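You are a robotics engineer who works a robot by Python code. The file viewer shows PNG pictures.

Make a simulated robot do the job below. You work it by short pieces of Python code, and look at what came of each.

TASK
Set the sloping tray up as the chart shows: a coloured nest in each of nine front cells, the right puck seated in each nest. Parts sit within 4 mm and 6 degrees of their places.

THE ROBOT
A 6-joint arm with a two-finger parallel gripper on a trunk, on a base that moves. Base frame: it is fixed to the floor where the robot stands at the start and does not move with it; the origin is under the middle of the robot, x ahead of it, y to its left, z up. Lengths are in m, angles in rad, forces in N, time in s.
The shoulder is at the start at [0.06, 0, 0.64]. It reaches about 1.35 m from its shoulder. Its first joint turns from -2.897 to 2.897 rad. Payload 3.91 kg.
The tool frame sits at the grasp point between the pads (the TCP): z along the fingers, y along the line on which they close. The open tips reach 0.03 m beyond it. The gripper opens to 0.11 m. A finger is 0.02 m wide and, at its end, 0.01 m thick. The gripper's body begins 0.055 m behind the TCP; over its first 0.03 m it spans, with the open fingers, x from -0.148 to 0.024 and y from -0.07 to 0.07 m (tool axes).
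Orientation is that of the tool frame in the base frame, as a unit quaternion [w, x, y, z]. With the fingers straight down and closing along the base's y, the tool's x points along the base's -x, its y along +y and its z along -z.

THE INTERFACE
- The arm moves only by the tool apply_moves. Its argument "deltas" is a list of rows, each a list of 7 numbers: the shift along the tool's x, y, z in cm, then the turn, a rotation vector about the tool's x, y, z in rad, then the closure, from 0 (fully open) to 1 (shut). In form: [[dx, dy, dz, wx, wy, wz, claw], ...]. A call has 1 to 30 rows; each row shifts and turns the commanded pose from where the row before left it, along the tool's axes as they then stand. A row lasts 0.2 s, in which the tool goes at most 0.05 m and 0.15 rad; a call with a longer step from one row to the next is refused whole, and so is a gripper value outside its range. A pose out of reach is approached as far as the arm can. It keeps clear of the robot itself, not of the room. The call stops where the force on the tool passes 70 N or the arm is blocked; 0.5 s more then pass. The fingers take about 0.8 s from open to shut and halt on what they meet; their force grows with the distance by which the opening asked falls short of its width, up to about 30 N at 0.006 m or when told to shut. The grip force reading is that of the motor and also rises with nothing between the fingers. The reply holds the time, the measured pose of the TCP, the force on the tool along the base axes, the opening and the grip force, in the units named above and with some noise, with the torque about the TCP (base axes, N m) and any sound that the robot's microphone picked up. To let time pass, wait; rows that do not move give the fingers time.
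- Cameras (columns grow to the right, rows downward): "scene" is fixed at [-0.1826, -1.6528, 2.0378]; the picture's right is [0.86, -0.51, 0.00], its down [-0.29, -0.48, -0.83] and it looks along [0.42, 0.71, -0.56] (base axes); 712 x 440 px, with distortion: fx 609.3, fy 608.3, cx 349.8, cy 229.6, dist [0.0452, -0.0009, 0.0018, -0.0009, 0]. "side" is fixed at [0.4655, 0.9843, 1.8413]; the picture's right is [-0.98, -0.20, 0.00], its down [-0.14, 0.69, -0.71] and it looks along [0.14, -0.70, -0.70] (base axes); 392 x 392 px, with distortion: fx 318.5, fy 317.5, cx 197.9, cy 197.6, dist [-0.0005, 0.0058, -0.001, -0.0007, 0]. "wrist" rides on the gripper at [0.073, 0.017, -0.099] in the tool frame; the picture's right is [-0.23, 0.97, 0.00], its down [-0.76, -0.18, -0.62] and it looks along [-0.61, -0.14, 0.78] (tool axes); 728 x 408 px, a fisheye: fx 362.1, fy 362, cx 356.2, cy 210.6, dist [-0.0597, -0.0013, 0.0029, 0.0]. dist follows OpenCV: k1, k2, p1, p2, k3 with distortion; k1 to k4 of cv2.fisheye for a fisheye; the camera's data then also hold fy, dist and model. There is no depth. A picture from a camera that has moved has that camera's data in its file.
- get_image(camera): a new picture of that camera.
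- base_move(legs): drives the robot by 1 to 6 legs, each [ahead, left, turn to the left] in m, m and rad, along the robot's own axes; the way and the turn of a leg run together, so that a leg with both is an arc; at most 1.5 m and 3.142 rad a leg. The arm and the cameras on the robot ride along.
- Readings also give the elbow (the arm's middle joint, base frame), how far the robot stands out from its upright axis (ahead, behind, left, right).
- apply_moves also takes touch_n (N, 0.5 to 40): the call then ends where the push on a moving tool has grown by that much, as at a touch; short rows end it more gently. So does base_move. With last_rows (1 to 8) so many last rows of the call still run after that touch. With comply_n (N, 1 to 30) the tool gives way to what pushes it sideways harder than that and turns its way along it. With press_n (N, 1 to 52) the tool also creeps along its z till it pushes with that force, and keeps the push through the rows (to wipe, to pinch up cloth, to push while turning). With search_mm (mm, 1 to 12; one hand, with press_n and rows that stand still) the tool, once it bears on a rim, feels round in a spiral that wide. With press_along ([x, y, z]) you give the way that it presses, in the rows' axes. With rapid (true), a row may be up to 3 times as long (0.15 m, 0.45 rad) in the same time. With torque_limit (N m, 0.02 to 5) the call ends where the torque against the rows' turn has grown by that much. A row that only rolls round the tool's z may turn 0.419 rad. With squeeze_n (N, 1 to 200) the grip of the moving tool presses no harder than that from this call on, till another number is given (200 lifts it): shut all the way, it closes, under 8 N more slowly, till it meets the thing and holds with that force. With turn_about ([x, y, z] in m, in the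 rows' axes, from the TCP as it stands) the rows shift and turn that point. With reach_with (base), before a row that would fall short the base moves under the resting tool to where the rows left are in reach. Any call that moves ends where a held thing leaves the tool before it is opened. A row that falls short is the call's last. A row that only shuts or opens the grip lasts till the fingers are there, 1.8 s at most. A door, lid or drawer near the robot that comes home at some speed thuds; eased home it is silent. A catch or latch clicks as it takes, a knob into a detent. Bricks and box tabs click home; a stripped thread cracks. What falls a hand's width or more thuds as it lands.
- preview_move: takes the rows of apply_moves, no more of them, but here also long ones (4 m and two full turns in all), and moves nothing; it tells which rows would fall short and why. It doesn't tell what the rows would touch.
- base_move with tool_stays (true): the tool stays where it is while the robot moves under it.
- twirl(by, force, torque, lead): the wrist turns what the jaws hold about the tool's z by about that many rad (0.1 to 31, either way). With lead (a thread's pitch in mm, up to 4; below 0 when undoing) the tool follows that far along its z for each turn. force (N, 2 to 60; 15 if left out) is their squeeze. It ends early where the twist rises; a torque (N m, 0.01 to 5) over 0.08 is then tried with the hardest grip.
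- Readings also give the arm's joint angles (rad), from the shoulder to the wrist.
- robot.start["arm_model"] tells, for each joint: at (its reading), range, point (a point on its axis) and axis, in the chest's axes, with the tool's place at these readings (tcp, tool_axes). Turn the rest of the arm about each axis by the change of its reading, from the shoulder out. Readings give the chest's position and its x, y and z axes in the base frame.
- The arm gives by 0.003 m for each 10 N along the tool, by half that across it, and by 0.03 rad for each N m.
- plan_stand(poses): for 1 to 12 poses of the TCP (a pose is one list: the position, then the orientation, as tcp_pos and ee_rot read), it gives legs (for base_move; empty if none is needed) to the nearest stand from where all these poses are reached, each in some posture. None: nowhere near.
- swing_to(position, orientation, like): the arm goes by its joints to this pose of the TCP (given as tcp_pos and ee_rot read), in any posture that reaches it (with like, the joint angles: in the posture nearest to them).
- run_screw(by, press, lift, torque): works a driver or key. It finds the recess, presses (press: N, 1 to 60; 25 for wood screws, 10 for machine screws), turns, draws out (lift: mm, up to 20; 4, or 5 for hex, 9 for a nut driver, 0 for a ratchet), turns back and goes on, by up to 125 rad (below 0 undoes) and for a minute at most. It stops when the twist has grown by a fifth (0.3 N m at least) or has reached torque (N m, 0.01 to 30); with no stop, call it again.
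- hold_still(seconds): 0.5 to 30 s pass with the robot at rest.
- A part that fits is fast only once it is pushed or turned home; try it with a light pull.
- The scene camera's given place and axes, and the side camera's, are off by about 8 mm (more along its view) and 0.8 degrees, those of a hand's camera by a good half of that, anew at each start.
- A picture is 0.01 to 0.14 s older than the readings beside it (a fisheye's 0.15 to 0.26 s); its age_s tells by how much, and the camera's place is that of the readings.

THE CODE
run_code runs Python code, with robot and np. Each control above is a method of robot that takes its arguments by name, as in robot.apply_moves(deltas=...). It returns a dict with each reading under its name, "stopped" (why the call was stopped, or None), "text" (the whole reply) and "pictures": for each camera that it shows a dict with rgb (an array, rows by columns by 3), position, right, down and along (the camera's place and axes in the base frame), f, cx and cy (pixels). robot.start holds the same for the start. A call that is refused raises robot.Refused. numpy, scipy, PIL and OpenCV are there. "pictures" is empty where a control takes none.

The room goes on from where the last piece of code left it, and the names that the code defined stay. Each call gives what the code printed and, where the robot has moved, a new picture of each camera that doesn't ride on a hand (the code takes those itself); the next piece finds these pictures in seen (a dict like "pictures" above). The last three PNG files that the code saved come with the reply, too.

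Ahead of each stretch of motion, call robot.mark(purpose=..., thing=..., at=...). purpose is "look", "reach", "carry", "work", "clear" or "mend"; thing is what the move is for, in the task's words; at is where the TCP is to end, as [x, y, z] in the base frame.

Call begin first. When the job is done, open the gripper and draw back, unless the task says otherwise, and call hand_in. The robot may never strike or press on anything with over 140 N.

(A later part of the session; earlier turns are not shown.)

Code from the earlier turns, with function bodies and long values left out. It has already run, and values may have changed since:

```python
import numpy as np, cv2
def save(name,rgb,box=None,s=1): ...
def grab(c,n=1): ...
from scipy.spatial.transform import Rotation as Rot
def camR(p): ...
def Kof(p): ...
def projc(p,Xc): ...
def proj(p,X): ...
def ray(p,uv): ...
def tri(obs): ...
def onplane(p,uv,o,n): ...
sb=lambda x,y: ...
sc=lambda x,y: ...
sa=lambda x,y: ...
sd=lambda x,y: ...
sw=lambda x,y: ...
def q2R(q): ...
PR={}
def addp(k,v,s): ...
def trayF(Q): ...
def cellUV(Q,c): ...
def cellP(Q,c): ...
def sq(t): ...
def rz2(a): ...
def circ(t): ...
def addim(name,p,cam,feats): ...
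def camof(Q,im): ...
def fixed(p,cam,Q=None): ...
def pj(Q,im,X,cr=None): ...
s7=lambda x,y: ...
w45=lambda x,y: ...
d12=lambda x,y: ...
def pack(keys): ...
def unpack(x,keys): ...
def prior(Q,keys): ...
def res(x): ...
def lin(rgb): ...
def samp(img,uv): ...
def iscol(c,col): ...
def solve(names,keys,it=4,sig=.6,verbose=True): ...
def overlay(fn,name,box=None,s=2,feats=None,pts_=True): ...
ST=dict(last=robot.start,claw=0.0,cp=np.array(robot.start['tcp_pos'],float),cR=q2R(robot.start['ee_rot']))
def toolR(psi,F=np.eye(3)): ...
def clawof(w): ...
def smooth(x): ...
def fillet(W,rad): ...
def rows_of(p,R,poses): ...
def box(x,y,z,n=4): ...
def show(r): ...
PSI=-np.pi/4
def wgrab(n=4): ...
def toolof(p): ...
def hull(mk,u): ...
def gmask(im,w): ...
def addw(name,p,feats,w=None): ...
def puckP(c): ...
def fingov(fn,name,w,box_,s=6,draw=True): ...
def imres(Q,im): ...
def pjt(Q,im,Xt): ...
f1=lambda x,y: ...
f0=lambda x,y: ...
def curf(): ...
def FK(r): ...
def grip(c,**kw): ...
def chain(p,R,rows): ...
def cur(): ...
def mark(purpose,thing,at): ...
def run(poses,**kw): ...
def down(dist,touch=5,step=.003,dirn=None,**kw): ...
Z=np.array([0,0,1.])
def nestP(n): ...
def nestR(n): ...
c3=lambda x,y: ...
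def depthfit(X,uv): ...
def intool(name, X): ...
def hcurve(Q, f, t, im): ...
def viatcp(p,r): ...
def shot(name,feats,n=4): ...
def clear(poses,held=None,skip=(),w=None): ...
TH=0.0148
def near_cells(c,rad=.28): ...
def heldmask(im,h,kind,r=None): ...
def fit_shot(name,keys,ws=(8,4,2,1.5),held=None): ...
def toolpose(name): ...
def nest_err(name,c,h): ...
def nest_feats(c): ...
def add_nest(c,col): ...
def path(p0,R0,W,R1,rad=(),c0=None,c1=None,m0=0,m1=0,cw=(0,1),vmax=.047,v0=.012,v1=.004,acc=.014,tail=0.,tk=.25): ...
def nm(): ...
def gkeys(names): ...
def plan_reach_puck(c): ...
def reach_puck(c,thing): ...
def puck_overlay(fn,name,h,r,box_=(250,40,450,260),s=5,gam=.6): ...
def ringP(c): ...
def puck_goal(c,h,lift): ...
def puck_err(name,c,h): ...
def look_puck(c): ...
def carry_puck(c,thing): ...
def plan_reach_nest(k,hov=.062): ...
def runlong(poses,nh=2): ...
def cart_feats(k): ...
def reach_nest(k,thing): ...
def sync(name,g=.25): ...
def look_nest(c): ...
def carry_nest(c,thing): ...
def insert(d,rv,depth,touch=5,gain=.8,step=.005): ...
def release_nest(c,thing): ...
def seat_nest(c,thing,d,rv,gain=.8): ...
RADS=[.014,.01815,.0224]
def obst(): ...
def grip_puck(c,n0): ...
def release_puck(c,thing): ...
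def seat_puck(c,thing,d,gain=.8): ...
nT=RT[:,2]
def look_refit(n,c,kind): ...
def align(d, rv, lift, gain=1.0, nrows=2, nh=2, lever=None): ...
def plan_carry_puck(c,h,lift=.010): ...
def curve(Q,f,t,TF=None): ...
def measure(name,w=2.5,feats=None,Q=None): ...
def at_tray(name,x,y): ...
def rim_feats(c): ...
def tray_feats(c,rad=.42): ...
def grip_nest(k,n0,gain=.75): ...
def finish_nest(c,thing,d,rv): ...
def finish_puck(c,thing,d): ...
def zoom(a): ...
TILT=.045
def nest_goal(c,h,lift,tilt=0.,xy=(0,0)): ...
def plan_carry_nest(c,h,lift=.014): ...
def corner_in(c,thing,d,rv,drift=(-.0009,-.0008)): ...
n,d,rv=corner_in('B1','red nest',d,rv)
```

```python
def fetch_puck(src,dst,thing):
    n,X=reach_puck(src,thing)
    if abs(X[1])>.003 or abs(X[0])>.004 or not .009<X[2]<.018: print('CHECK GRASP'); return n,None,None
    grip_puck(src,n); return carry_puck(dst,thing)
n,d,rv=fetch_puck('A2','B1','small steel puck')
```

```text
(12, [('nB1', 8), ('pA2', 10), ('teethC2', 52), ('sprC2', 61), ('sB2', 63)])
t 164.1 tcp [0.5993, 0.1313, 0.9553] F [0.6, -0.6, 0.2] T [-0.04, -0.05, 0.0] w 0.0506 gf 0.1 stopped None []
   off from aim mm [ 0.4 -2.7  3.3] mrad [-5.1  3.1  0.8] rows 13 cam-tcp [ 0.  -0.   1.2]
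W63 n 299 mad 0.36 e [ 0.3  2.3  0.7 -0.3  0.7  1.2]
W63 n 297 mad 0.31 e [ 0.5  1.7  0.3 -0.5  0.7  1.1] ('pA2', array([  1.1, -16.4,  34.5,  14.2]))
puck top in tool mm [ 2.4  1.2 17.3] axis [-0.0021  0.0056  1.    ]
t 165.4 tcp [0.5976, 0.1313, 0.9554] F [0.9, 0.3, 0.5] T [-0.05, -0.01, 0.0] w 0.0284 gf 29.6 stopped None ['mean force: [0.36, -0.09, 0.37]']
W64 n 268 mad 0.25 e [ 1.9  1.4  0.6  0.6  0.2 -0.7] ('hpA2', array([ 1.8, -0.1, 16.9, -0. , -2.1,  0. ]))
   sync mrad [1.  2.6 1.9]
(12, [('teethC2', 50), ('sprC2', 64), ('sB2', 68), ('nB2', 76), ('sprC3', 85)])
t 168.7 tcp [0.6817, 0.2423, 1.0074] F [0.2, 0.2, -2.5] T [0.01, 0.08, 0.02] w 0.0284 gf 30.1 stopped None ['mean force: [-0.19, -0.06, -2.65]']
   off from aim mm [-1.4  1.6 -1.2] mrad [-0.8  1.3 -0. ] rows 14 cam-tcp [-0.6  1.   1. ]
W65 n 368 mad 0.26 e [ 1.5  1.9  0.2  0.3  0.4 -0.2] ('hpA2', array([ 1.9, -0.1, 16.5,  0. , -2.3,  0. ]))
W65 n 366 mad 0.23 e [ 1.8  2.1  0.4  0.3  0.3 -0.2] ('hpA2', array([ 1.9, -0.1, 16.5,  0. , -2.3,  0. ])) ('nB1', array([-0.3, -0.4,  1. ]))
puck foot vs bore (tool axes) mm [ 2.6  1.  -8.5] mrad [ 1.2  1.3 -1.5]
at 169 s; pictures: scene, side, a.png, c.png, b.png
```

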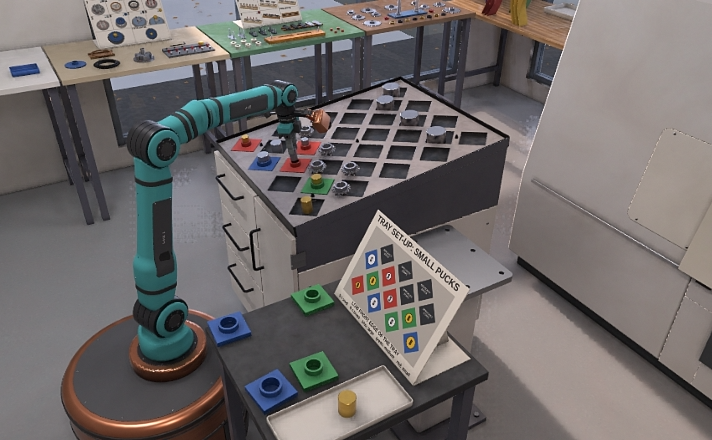

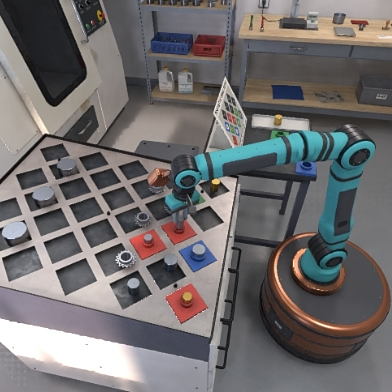

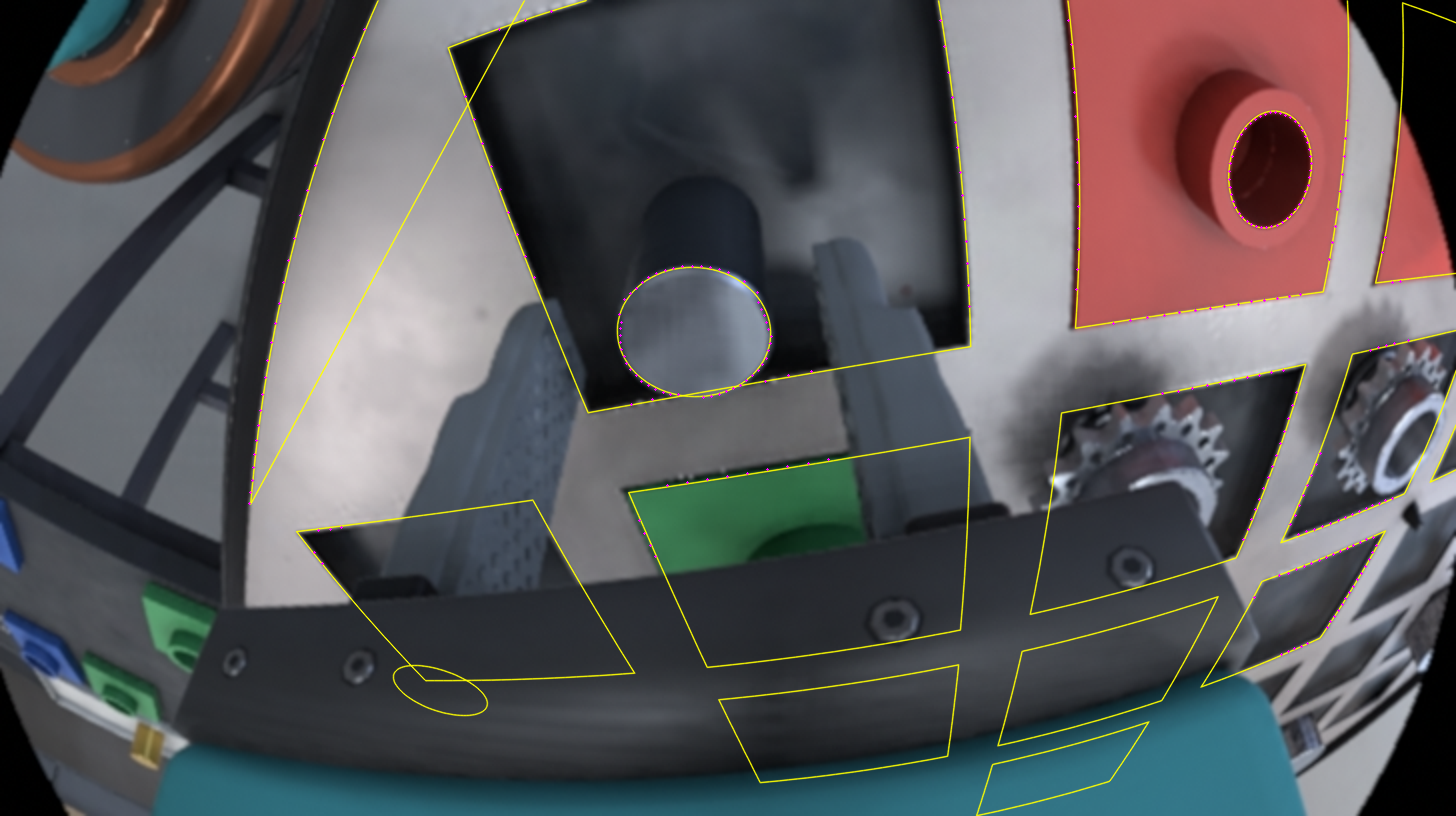

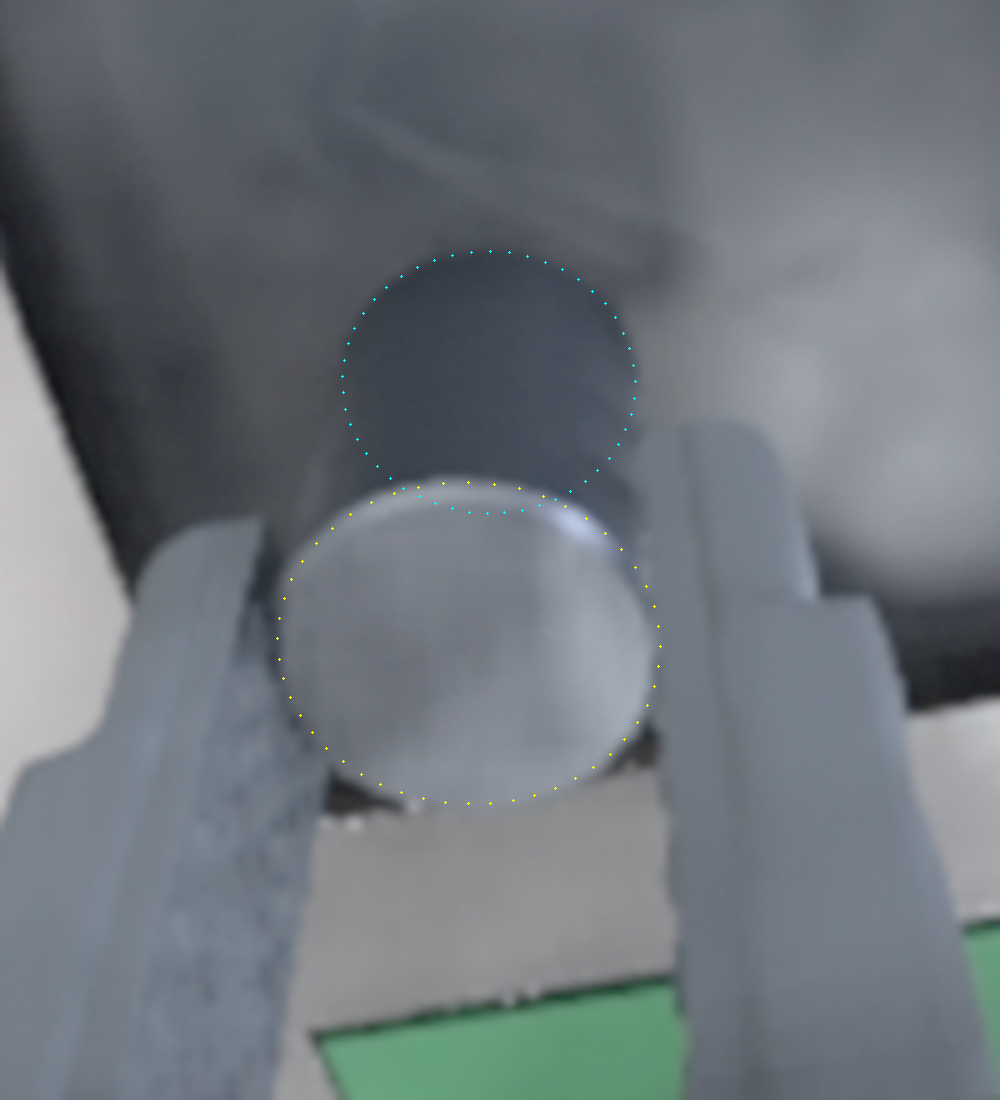

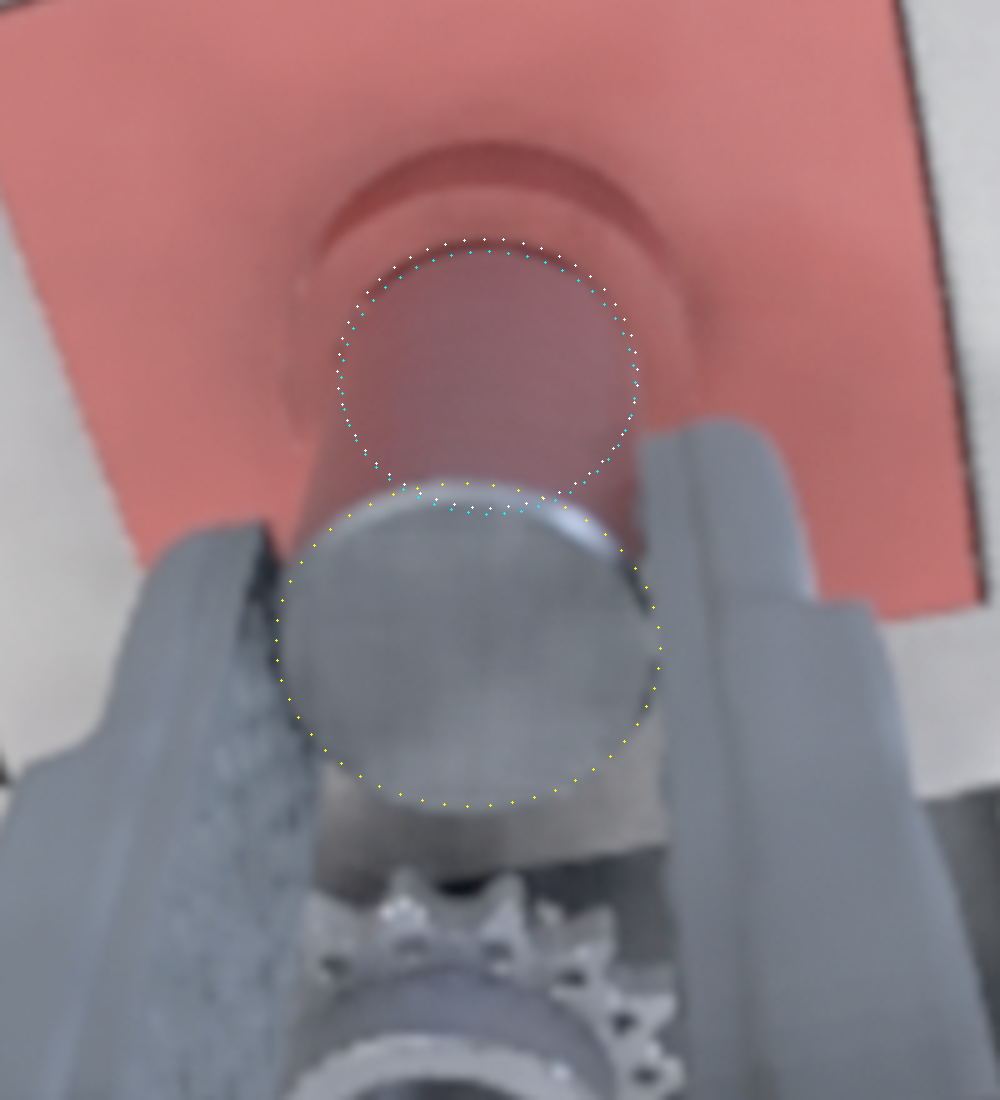

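```python
def finish_puck(c,thing,d,gain=.75):
    if -d[2]>.006 or np.hypot(*d[:2])>.0012:
        align(d,np.zeros(3),.002,gain=gain); n,d,rv=look_puck(c)
    if np.hypot(*d[:2])>.0015: print('STILL OFF'); return n,d,rv
    insert(d,np.zeros(3),.031,touch=7,gain=.7); n,d,rv=look_puck(c)
    if d[2]>.0245: return release_puck(c,thing),d,rv
    print('NOT HOME'); return n,d,rv
n,d,rv=finish_puck('B1','small steel puck',d)
```

```text
t 169.6 tcp [0.684, 0.2388, 1.0018] F [0.5, 0.9, -2.9] T [-0.02, 0.03, -0.03] w 0.0284 gf 30.2 stopped None ['mean force: [0.33, 0.35, -2.43]']
   off from aim mm [-0.7  0.  -0.5] mrad [-2.1  2.1  0.6] rows 4 cam-tcp [1.  0.5 1. ]
W66 n 367 mad 0.25 e [ 1.   2.1  0.5  1.   0.  -0.1] ('hpA2', array([ 1.9, -0.1, 16.4,  0. , -2.3,  0. ]))
W66 n 359 mad 0.24 e [ 1.   2.1  0.6  1.   0.  -0. ] ('hpA2', array([ 1.9, -0.1, 16.5,  0. , -2.3,  0. ])) ('nB1', array([-0.2, -0.4,  1. ]))
puck foot vs bore (tool axes) mm [-0.8 -0.4 -2.7] mrad [ 2.   1.9 -1.1]
t 172.3 tcp [0.6883, 0.2398, 0.9716] F [-0.9, 0.5, -0.8] T [-0.05, 0.09, -0.02] w 0.0284 gf 29.9 stopped stopped in row 9: the force on the tool changed by as much as was asked; the commanded pose now lies on the row's line, as far along as the tool got []
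   off from aim mm [ 0.1  0.4 -0.4] mrad [-1.8  3.3 -0.5] rows 9 cam-tcp [-0.4  1.5  0.9]
W67 n 320 mad 0.36 e [ 2.   0.7  0.8 -0.2 -0.4  0.4] ('hpA2', array([ 1.9, -0. , 16.4,  0. , -2.4,  0. ]))
W67 n 320 mad 0.22 e [ 1.4  1.2  0.1  0.2 -0.2  0.3] ('hpA2', array([ 1.9, -0. , 16.4,  0. , -2.4,  0. ])) ('nB1', array([0.6, 0.1, 0.5]))
puck foot vs bore (tool axes) mm [-0.6 -0.4 27.1] mrad [ 4.   3.1 -1.3]
t 172.9 tcp [0.6873, 0.2409, 0.9708] F [0.4, -0.2, -0.4] T [0.02, -0.02, 0.01] w 0.0465 gf 0.1 stopped None ['mean force: [-0.68, -0.07, -0.46]']
W68 n 343 mad 0.2 e [ 1.1  0.5 -0.8  1.3 -0.8  0.9] ('sB1', array([ 0.5,  0. , 41.2, 14.2])) ('nB1', array([ 0.6,  0.1, -0.2]))
   sync mrad [-1.1  4.6  1.3]
at 173 s; pictures: scene, side, b.png, a.png
```

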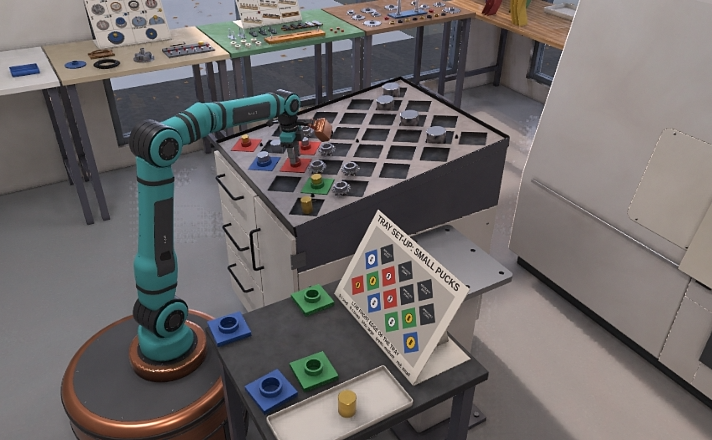

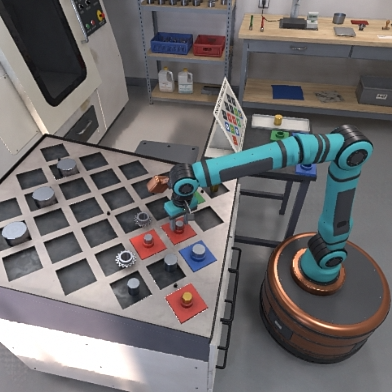

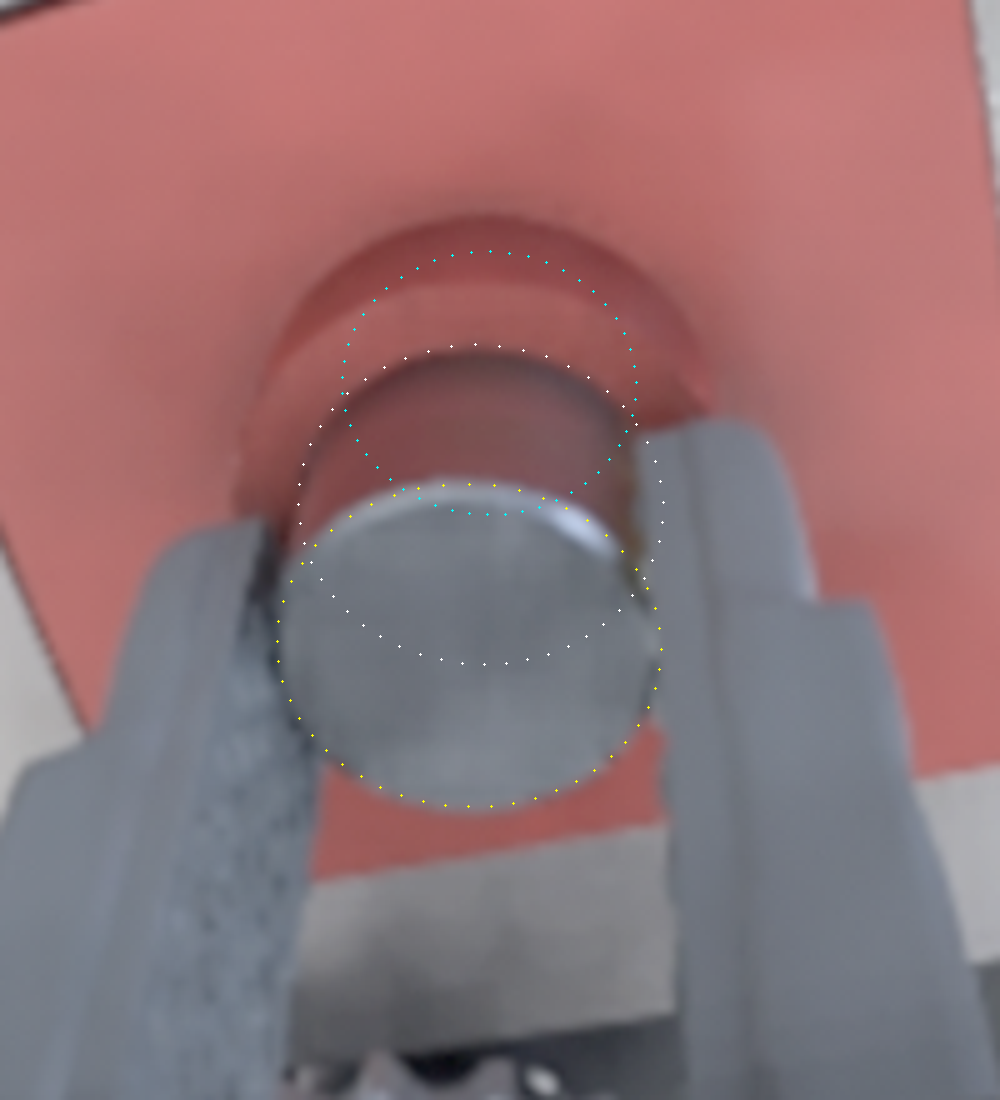

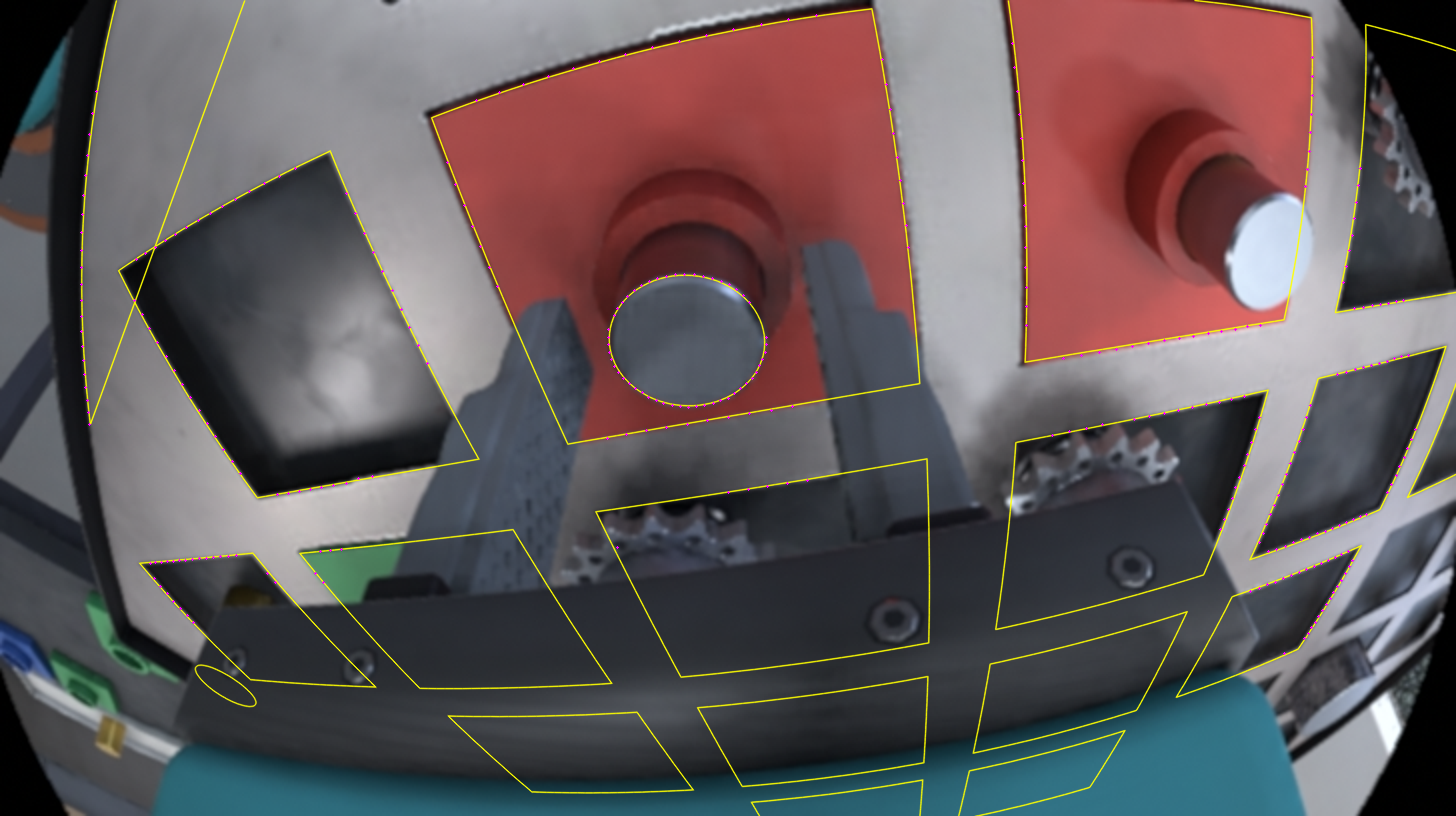

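```python
n=reach_nest('g1','green nest')
n=grip_nest('g1',n)
n,d,rv=carry_nest('A2','green nest')
```

```text
(27, [('nB1', 11), ('g1', 18), ('g1pl', 31), ('b2pl', 36), ('pA3', 49)])
t 179.5 tcp [0.3154, -0.6323, 0.8752] F [0.2, 0.3, 0.6] T [0.01, 0.01, 0.0] w 0.0704 gf 0.1 stopped None ['mean force: [0.02, -0.13, 0.0]']
   off from aim mm [ 0.7 -0.8 -2.4] mrad [ 6.3 -2.3 -0.7] rows 29 cam-tcp [ 1.   0.1 -0.2]
W69 n 179 mad 0.2 e [-1.9  0.7  0.9 -0.9 -1.5 -0.1]
W69 n 172 mad 0.19 e [-2.   0.5  0.3 -0.9 -1.6 -0.1] ('g1', array([ 314.7, -631.6,  -58.7]))
nest in tool mm [ 1.8  0.  59.8] tool-aim [-0.2 -2.1 -2.2] mrad [ 4.  -0.7  1.1]
t 181.5 tcp [0.3148, -0.6315, 0.8483] F [-0.4, 1.4, -0.4] T [-0.05, -0.04, 0.03] w 0.0491 gf 29.8 stopped None ['mean force: [-0.08, 0.1, -0.14]']
   off from aim mm [ 0.1  0.1 -1.3] mrad [-0.1 -2.4  0.1] rows 5 cam-tcp [ 0.3 -0.4  0.2]
W70 n 167 mad 0.17 e [-1.  -0.2 -0.  -0.4 -0.5 -0.7] ('hg1', array([ 0.3, -0.1, 32. ,  1.7,  2.8, -0.3]))
   sync mrad [-1.8 -2.1 -0.4]
(25, [('b2pl', 14), ('rim', 28), ('teethC2', 32), ('b2', 45), ('sprC2', 46)])
t 187.7 tcp [0.5951, 0.1531, 0.9678] F [-0.3, 0.5, -1.9] T [0.01, 0.0, 0.0] w 0.0491 gf 30.0 stopped None ['mean force: [0.08, 0.0, -2.25]']
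   off from aim mm [-0.8  2.   3.5] mrad [ 0.5 -2.3 -5.1] rows 27 cam-tcp [-0.8 -0.   0.9]
W71 n 259 mad 0.21 e [-0.4  0.9  0.2  0.8  1.2  0.5] ('hg1', array([ 0. , -0.2, 32.4,  0.8, -3.3, -1. ]))
nest underside vs cell (tool axes) mm [ -1.    0.4 -17.2] mrad [ 43.2 -52.9   3.6]
at 188 s; pictures: scene, side, c.png, a.png
```

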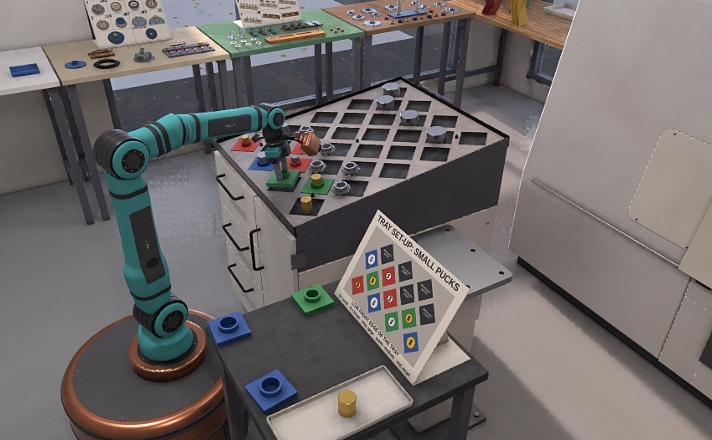

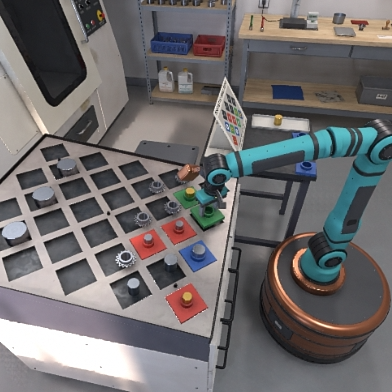

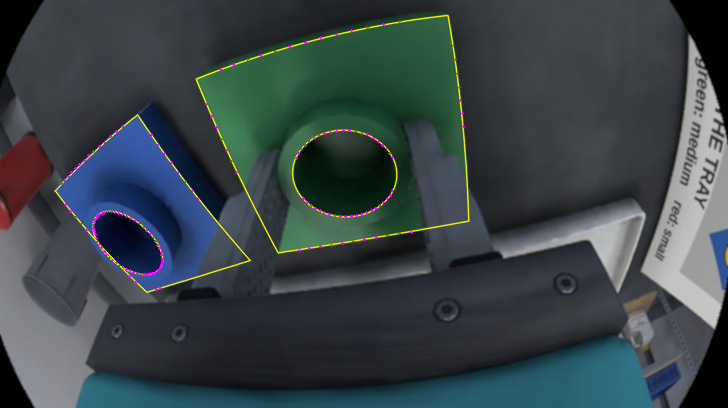

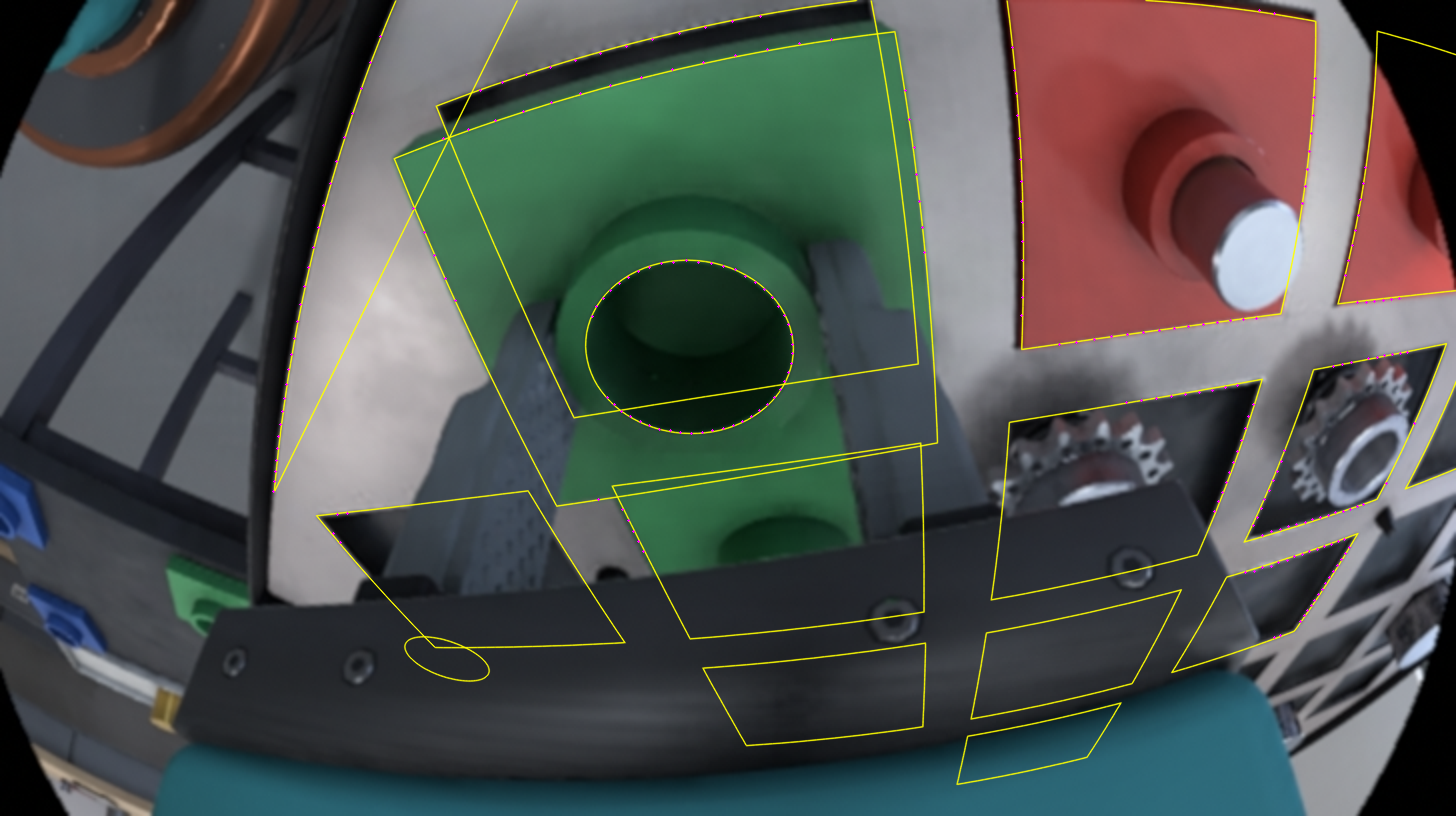

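```python
n,d,rv=corner_in('A2','green nest',d,rv)
```

```text
t 190.9 tcp [0.5988, 0.1521, 0.94] F [0.5, -0.1, -2.1] T [-0.06, -0.01, 0.04] w 0.0491 gf 29.6 stopped stopped in row 12: the force on the tool changed by as much as was asked; the commanded pose now lies on the row's line, as far along as the tool got []
   off from aim mm [0.2 2.2 3.6] mrad [-0.1 -4.2 -3.2] rows 12 cam-tcp [ 1.4 -0.3  3.4]
W72 n 241 mad 0.19 e [ 0.2  1.  -0.5  0.5 -0.6 -0. ] ('hg1', array([-0. , -0.2, 32.5,  0. , -0.8, -1.4]))
nest underside vs cell (tool axes) mm [ 0.8  0.4 12.9] mrad [-1.8  2.1  0.6]
t 191.4 tcp [0.5988, 0.1515, 0.9378] F [0.2, -0.9, 0.2] T [-0.03, 0.01, -0.01] w 0.0664 gf 0.0 stopped None ['mean force: [0.3, -0.29, -0.88]']
W73 n 243 mad 0.22 e [ 1.9  0.7  0.  -0.2  0.5  0.7] ('nA2', array([-0.4,  0.6, -2. ])) ('tz', array([2.]))
   sync mrad [-1.3 -2.2 -1.9]
at 191 s; pictures: scene, side, a.png
```

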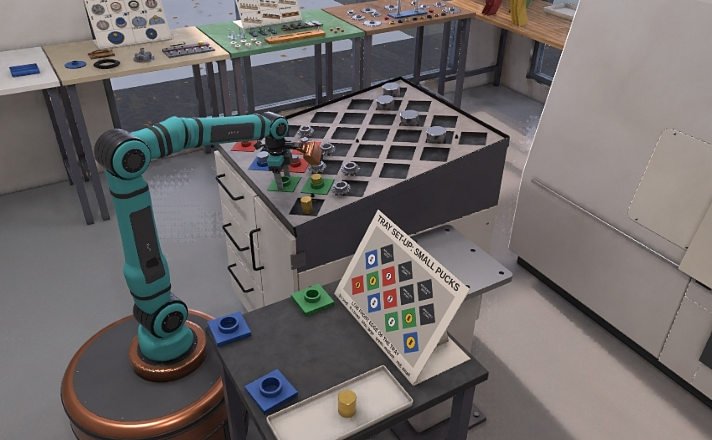

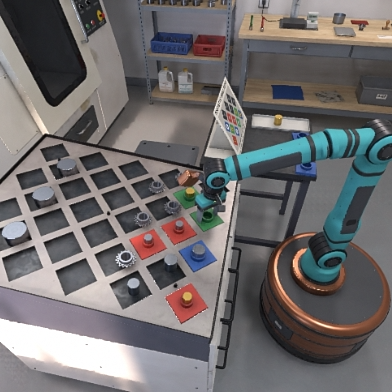

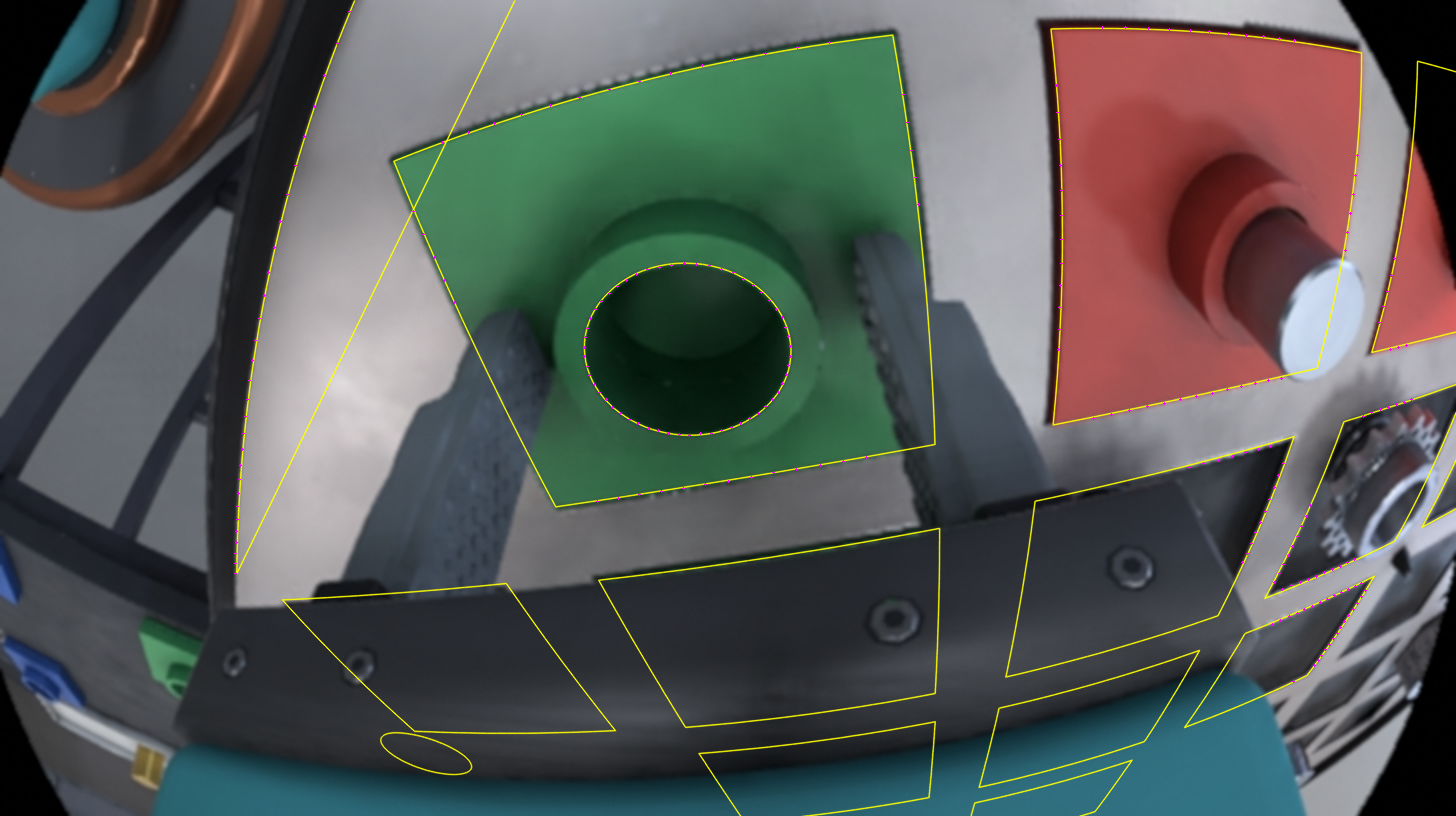

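```python
n,d,rv=fetch_puck('C0','A2','medium steel puck')
```

```text
(18, [('nA2', 7), ('pC0', 10), ('sB1', 35), ('pB0', 40), ('sA1', 48)])
t 195.5 tcp [0.7696, 0.5115, 0.9735] F [0.0, -0.1, 0.0] T [-0.01, 0.05, -0.04] w 0.0576 gf 0.1 stopped None []
   off from aim mm [0.1 0.8 0.4] mrad [-3.6 -0.7 -2.2] rows 19 cam-tcp [-2.2  0.3  0.2]
W74 n 386 mad 0.41 e [ 3.5  1.1  0.2 -0.2  0.3  1.3]
W74 n 378 mad 0.31 e [ 2.   0.7 -0.1 -0.2  0.7  1. ] ('pC0', array([-8.9, -3.7, 34.5, 18.3]))
puck top in tool mm [ 0.6 -0.9 14.8] axis [0.0002 0.0006 1.    ]
t 196.3 tcp [0.7692, 0.5114, 0.9735] F [-1.1, 0.3, 0.3] T [0.01, 0.03, -0.03] w 0.0363 gf 29.5 stopped None ['mean force: [-0.6, -0.26, -0.2]']
W75 n 360 mad 0.32 e [ 0.8  0.3 -0.7  0.6  0.5  0.5] ('hpC0', array([ 1.1, -0. , 13.5,  0.1, -0.3,  0. ]))
   sync mrad [-1.7  1.5 -3.3]
(19, [('sB1', 27), ('pB0', 31), ('nB1', 47), ('sA1', 47), ('teethD0', 51)])
t 200.6 tcp [0.5922, 0.1485, 0.9946] F [0.8, 0.2, -4.5] T [0.03, 0.05, 0.01] w 0.0363 gf 29.5 stopped None ['mean force: [-0.37, -0.24, -4.01]']
   off from aim mm [-0.2 -2.4  0.6] mrad [-3.   2.6 -3.4] rows 21 cam-tcp [ 0.5 -0.1  0.6]
W76 n 315 mad 0.28 e [-0.1  0.9 -0.6  0.8 -0.   0.5] ('hpC0', array([ 0.8, -0.1, 14. ,  0.1, -0. ,  0. ]))
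W76 n 306 mad 0.27 e [-0.   1.  -0.4  0.8 -0.1  0.5] ('hpC0', array([ 0.8, -0.1, 14.1,  0.1, -0. ,  0. ])) ('nA2', array([-0.4,  0.6, -0.6]))
puck foot vs bore (tool axes) mm [ -2.3  -1.7 -10.2] mrad [ 4.2 -0.3  2.5]
at 201 s; pictures: scene, side, a.png, c.png, b.png
```

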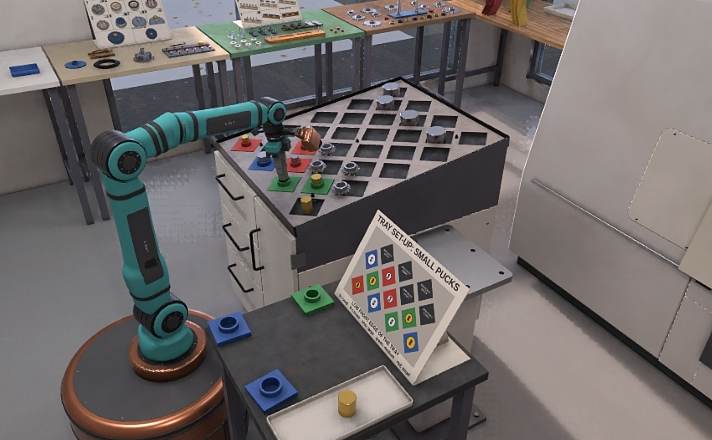

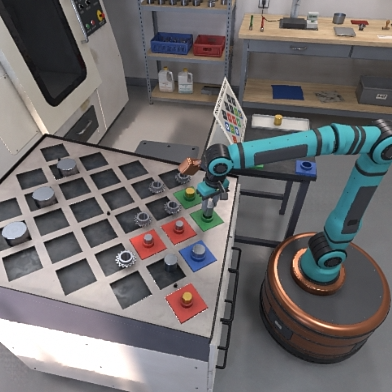

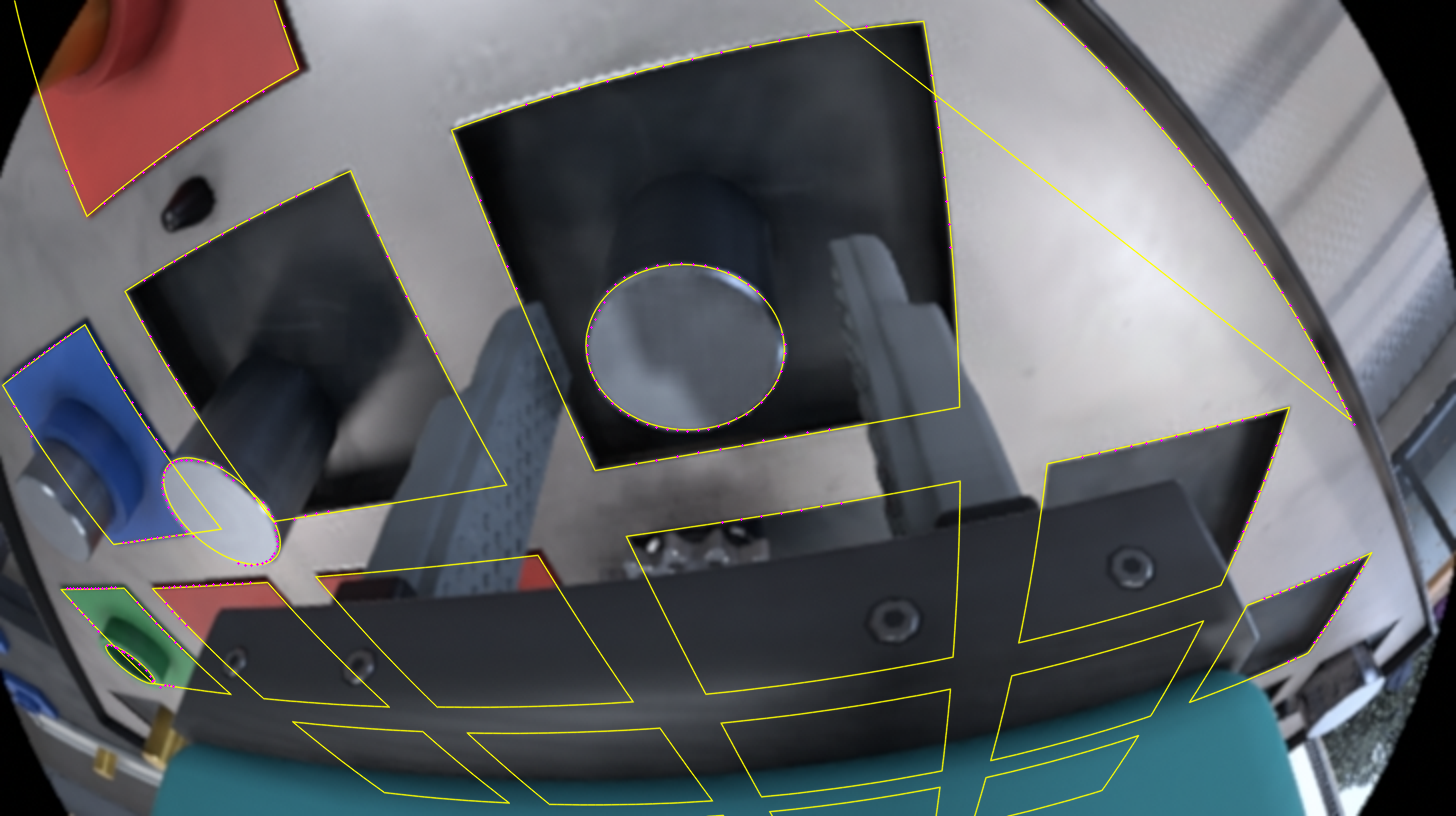

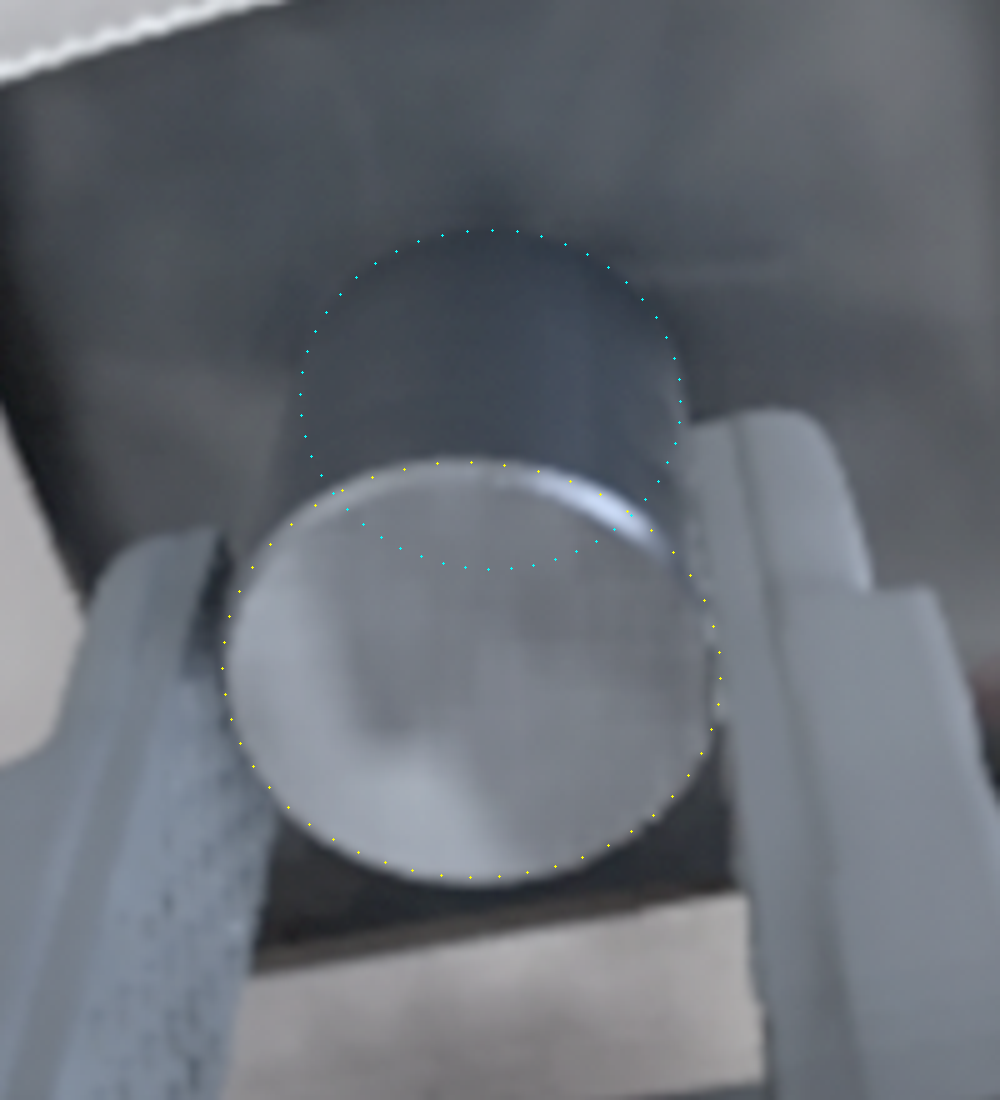

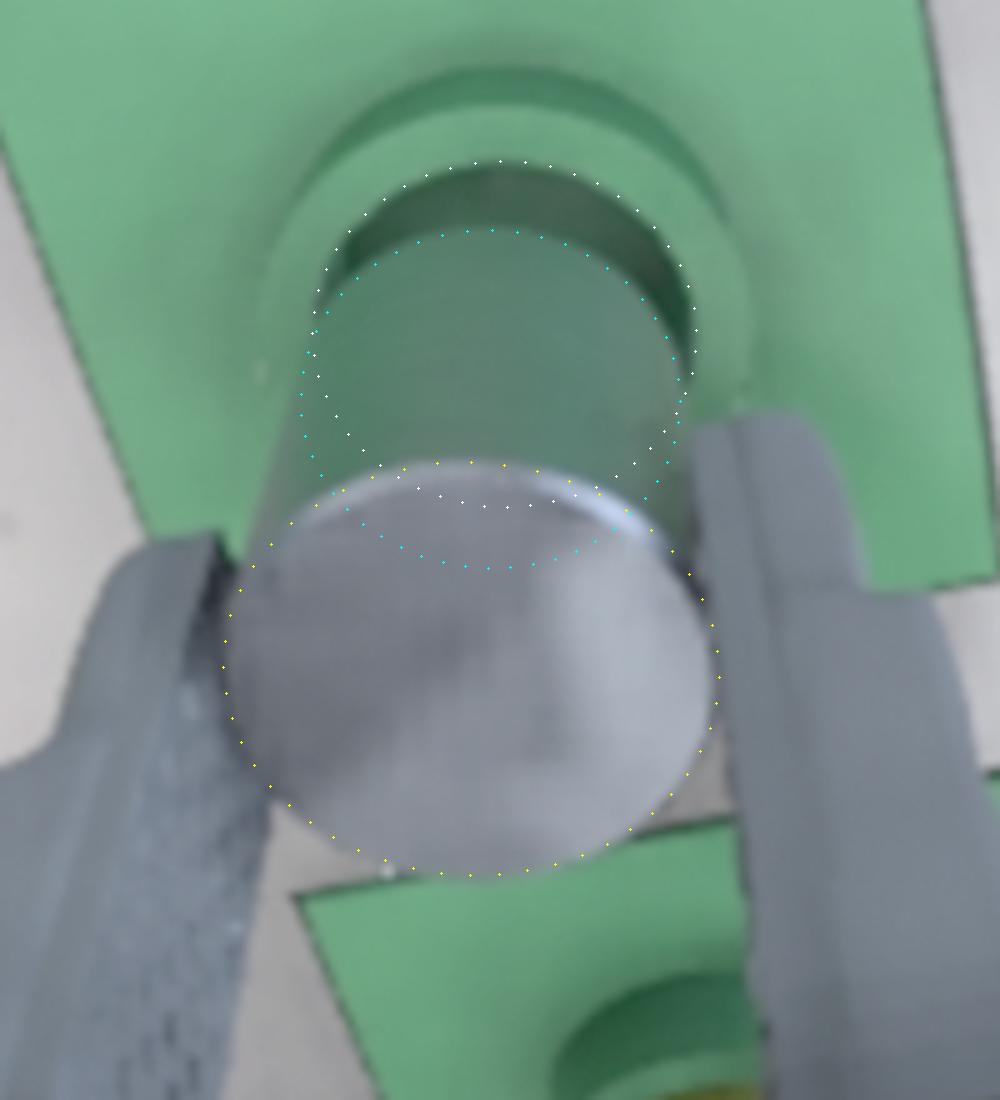

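```python
n,d,rv=finish_puck('A2','medium steel puck',d,.55)
```

```text
t 201.5 tcp [0.5931, 0.1505, 0.9859] F [0.6, -0.9, -4.7] T [-0.02, 0.05, 0.05] w 0.0363 gf 30.0 stopped None ['mean force: [-0.15, 0.34, -4.42]']
   off from aim mm [-0.  -2.   0.1] mrad [-3.4  2.9 -3.8] rows 4 cam-tcp [ 0.2 -0.2  0.8]
W77 n 288 mad 0.26 e [ 1.1  0.5 -1.1  0.3 -0.1  0.5] ('hpC0', array([ 0.8, -0.2, 14.2,  0.2,  0.1,  0. ]))
W77 n 284 mad 0.24 e [ 1.   0.6 -1.1  0.3 -0.1  0.5] ('hpC0', array([ 0.7, -0.2, 14.3,  0.1,  0.1,  0. ])) ('nA2', array([-0.3,  0.5, -0.7]))
puck foot vs bore (tool axes) mm [-0.4 -0.9 -1. ] mrad [ 4.5 -0.3  2.5]
t 204.2 tcp [0.5965, 0.151, 0.9588] F [0.4, -0.4, -1.7] T [-0.02, -0.04, -0.02] w 0.0363 gf 30.0 stopped stopped in row 9: the force on the tool changed by as much as was asked; the commanded pose now lies on the row's line, as far along as the tool got []
   off from aim mm [-0.2 -2.1  0.1] mrad [-3.9 -1.7 -2.2] rows 9 cam-tcp [0.9 0.5 1.3]
W78 n 246 mad 0.21 e [ 1.4  4.8 -0.6  1.6 -0.4  0.2] ('hpC0', array([ 0.8, -0.2, 14.3,  0.1,  0.1,  0. ]))
W78 n 240 mad 0.21 e [ 1.1  4.7 -0.9  1.6 -0.3  0.2] ('hpC0', array([ 0.7, -0.1, 14.4,  0.1,  0.1,  0. ])) ('nA2', array([-0.3,  0.6, -0.6]))
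puck foot vs bore (tool axes) mm [-0.5  0.3 27.1] mrad [3.5 0.8 2.4]
t 204.7 tcp [0.597, 0.1506, 0.9587] F [-1.2, -0.3, 0.2] T [-0.02, 0.0, 0.01] w 0.0539 gf 0.1 stopped None ['mean force: [-0.26, -0.08, -0.34]']
W79 n 261 mad 0.21 e [ 1.   1.3  0.3  0.7 -0.1  0.2] ('sA2', array([-0.3,  0.6, 40.1, 18.2])) ('nA2', array([-0.3,  0.6,  0.1]))
   sync mrad [-3.5  1.5 -3. ]
at 205 s; pictures: scene, side, b.png, a.png
```

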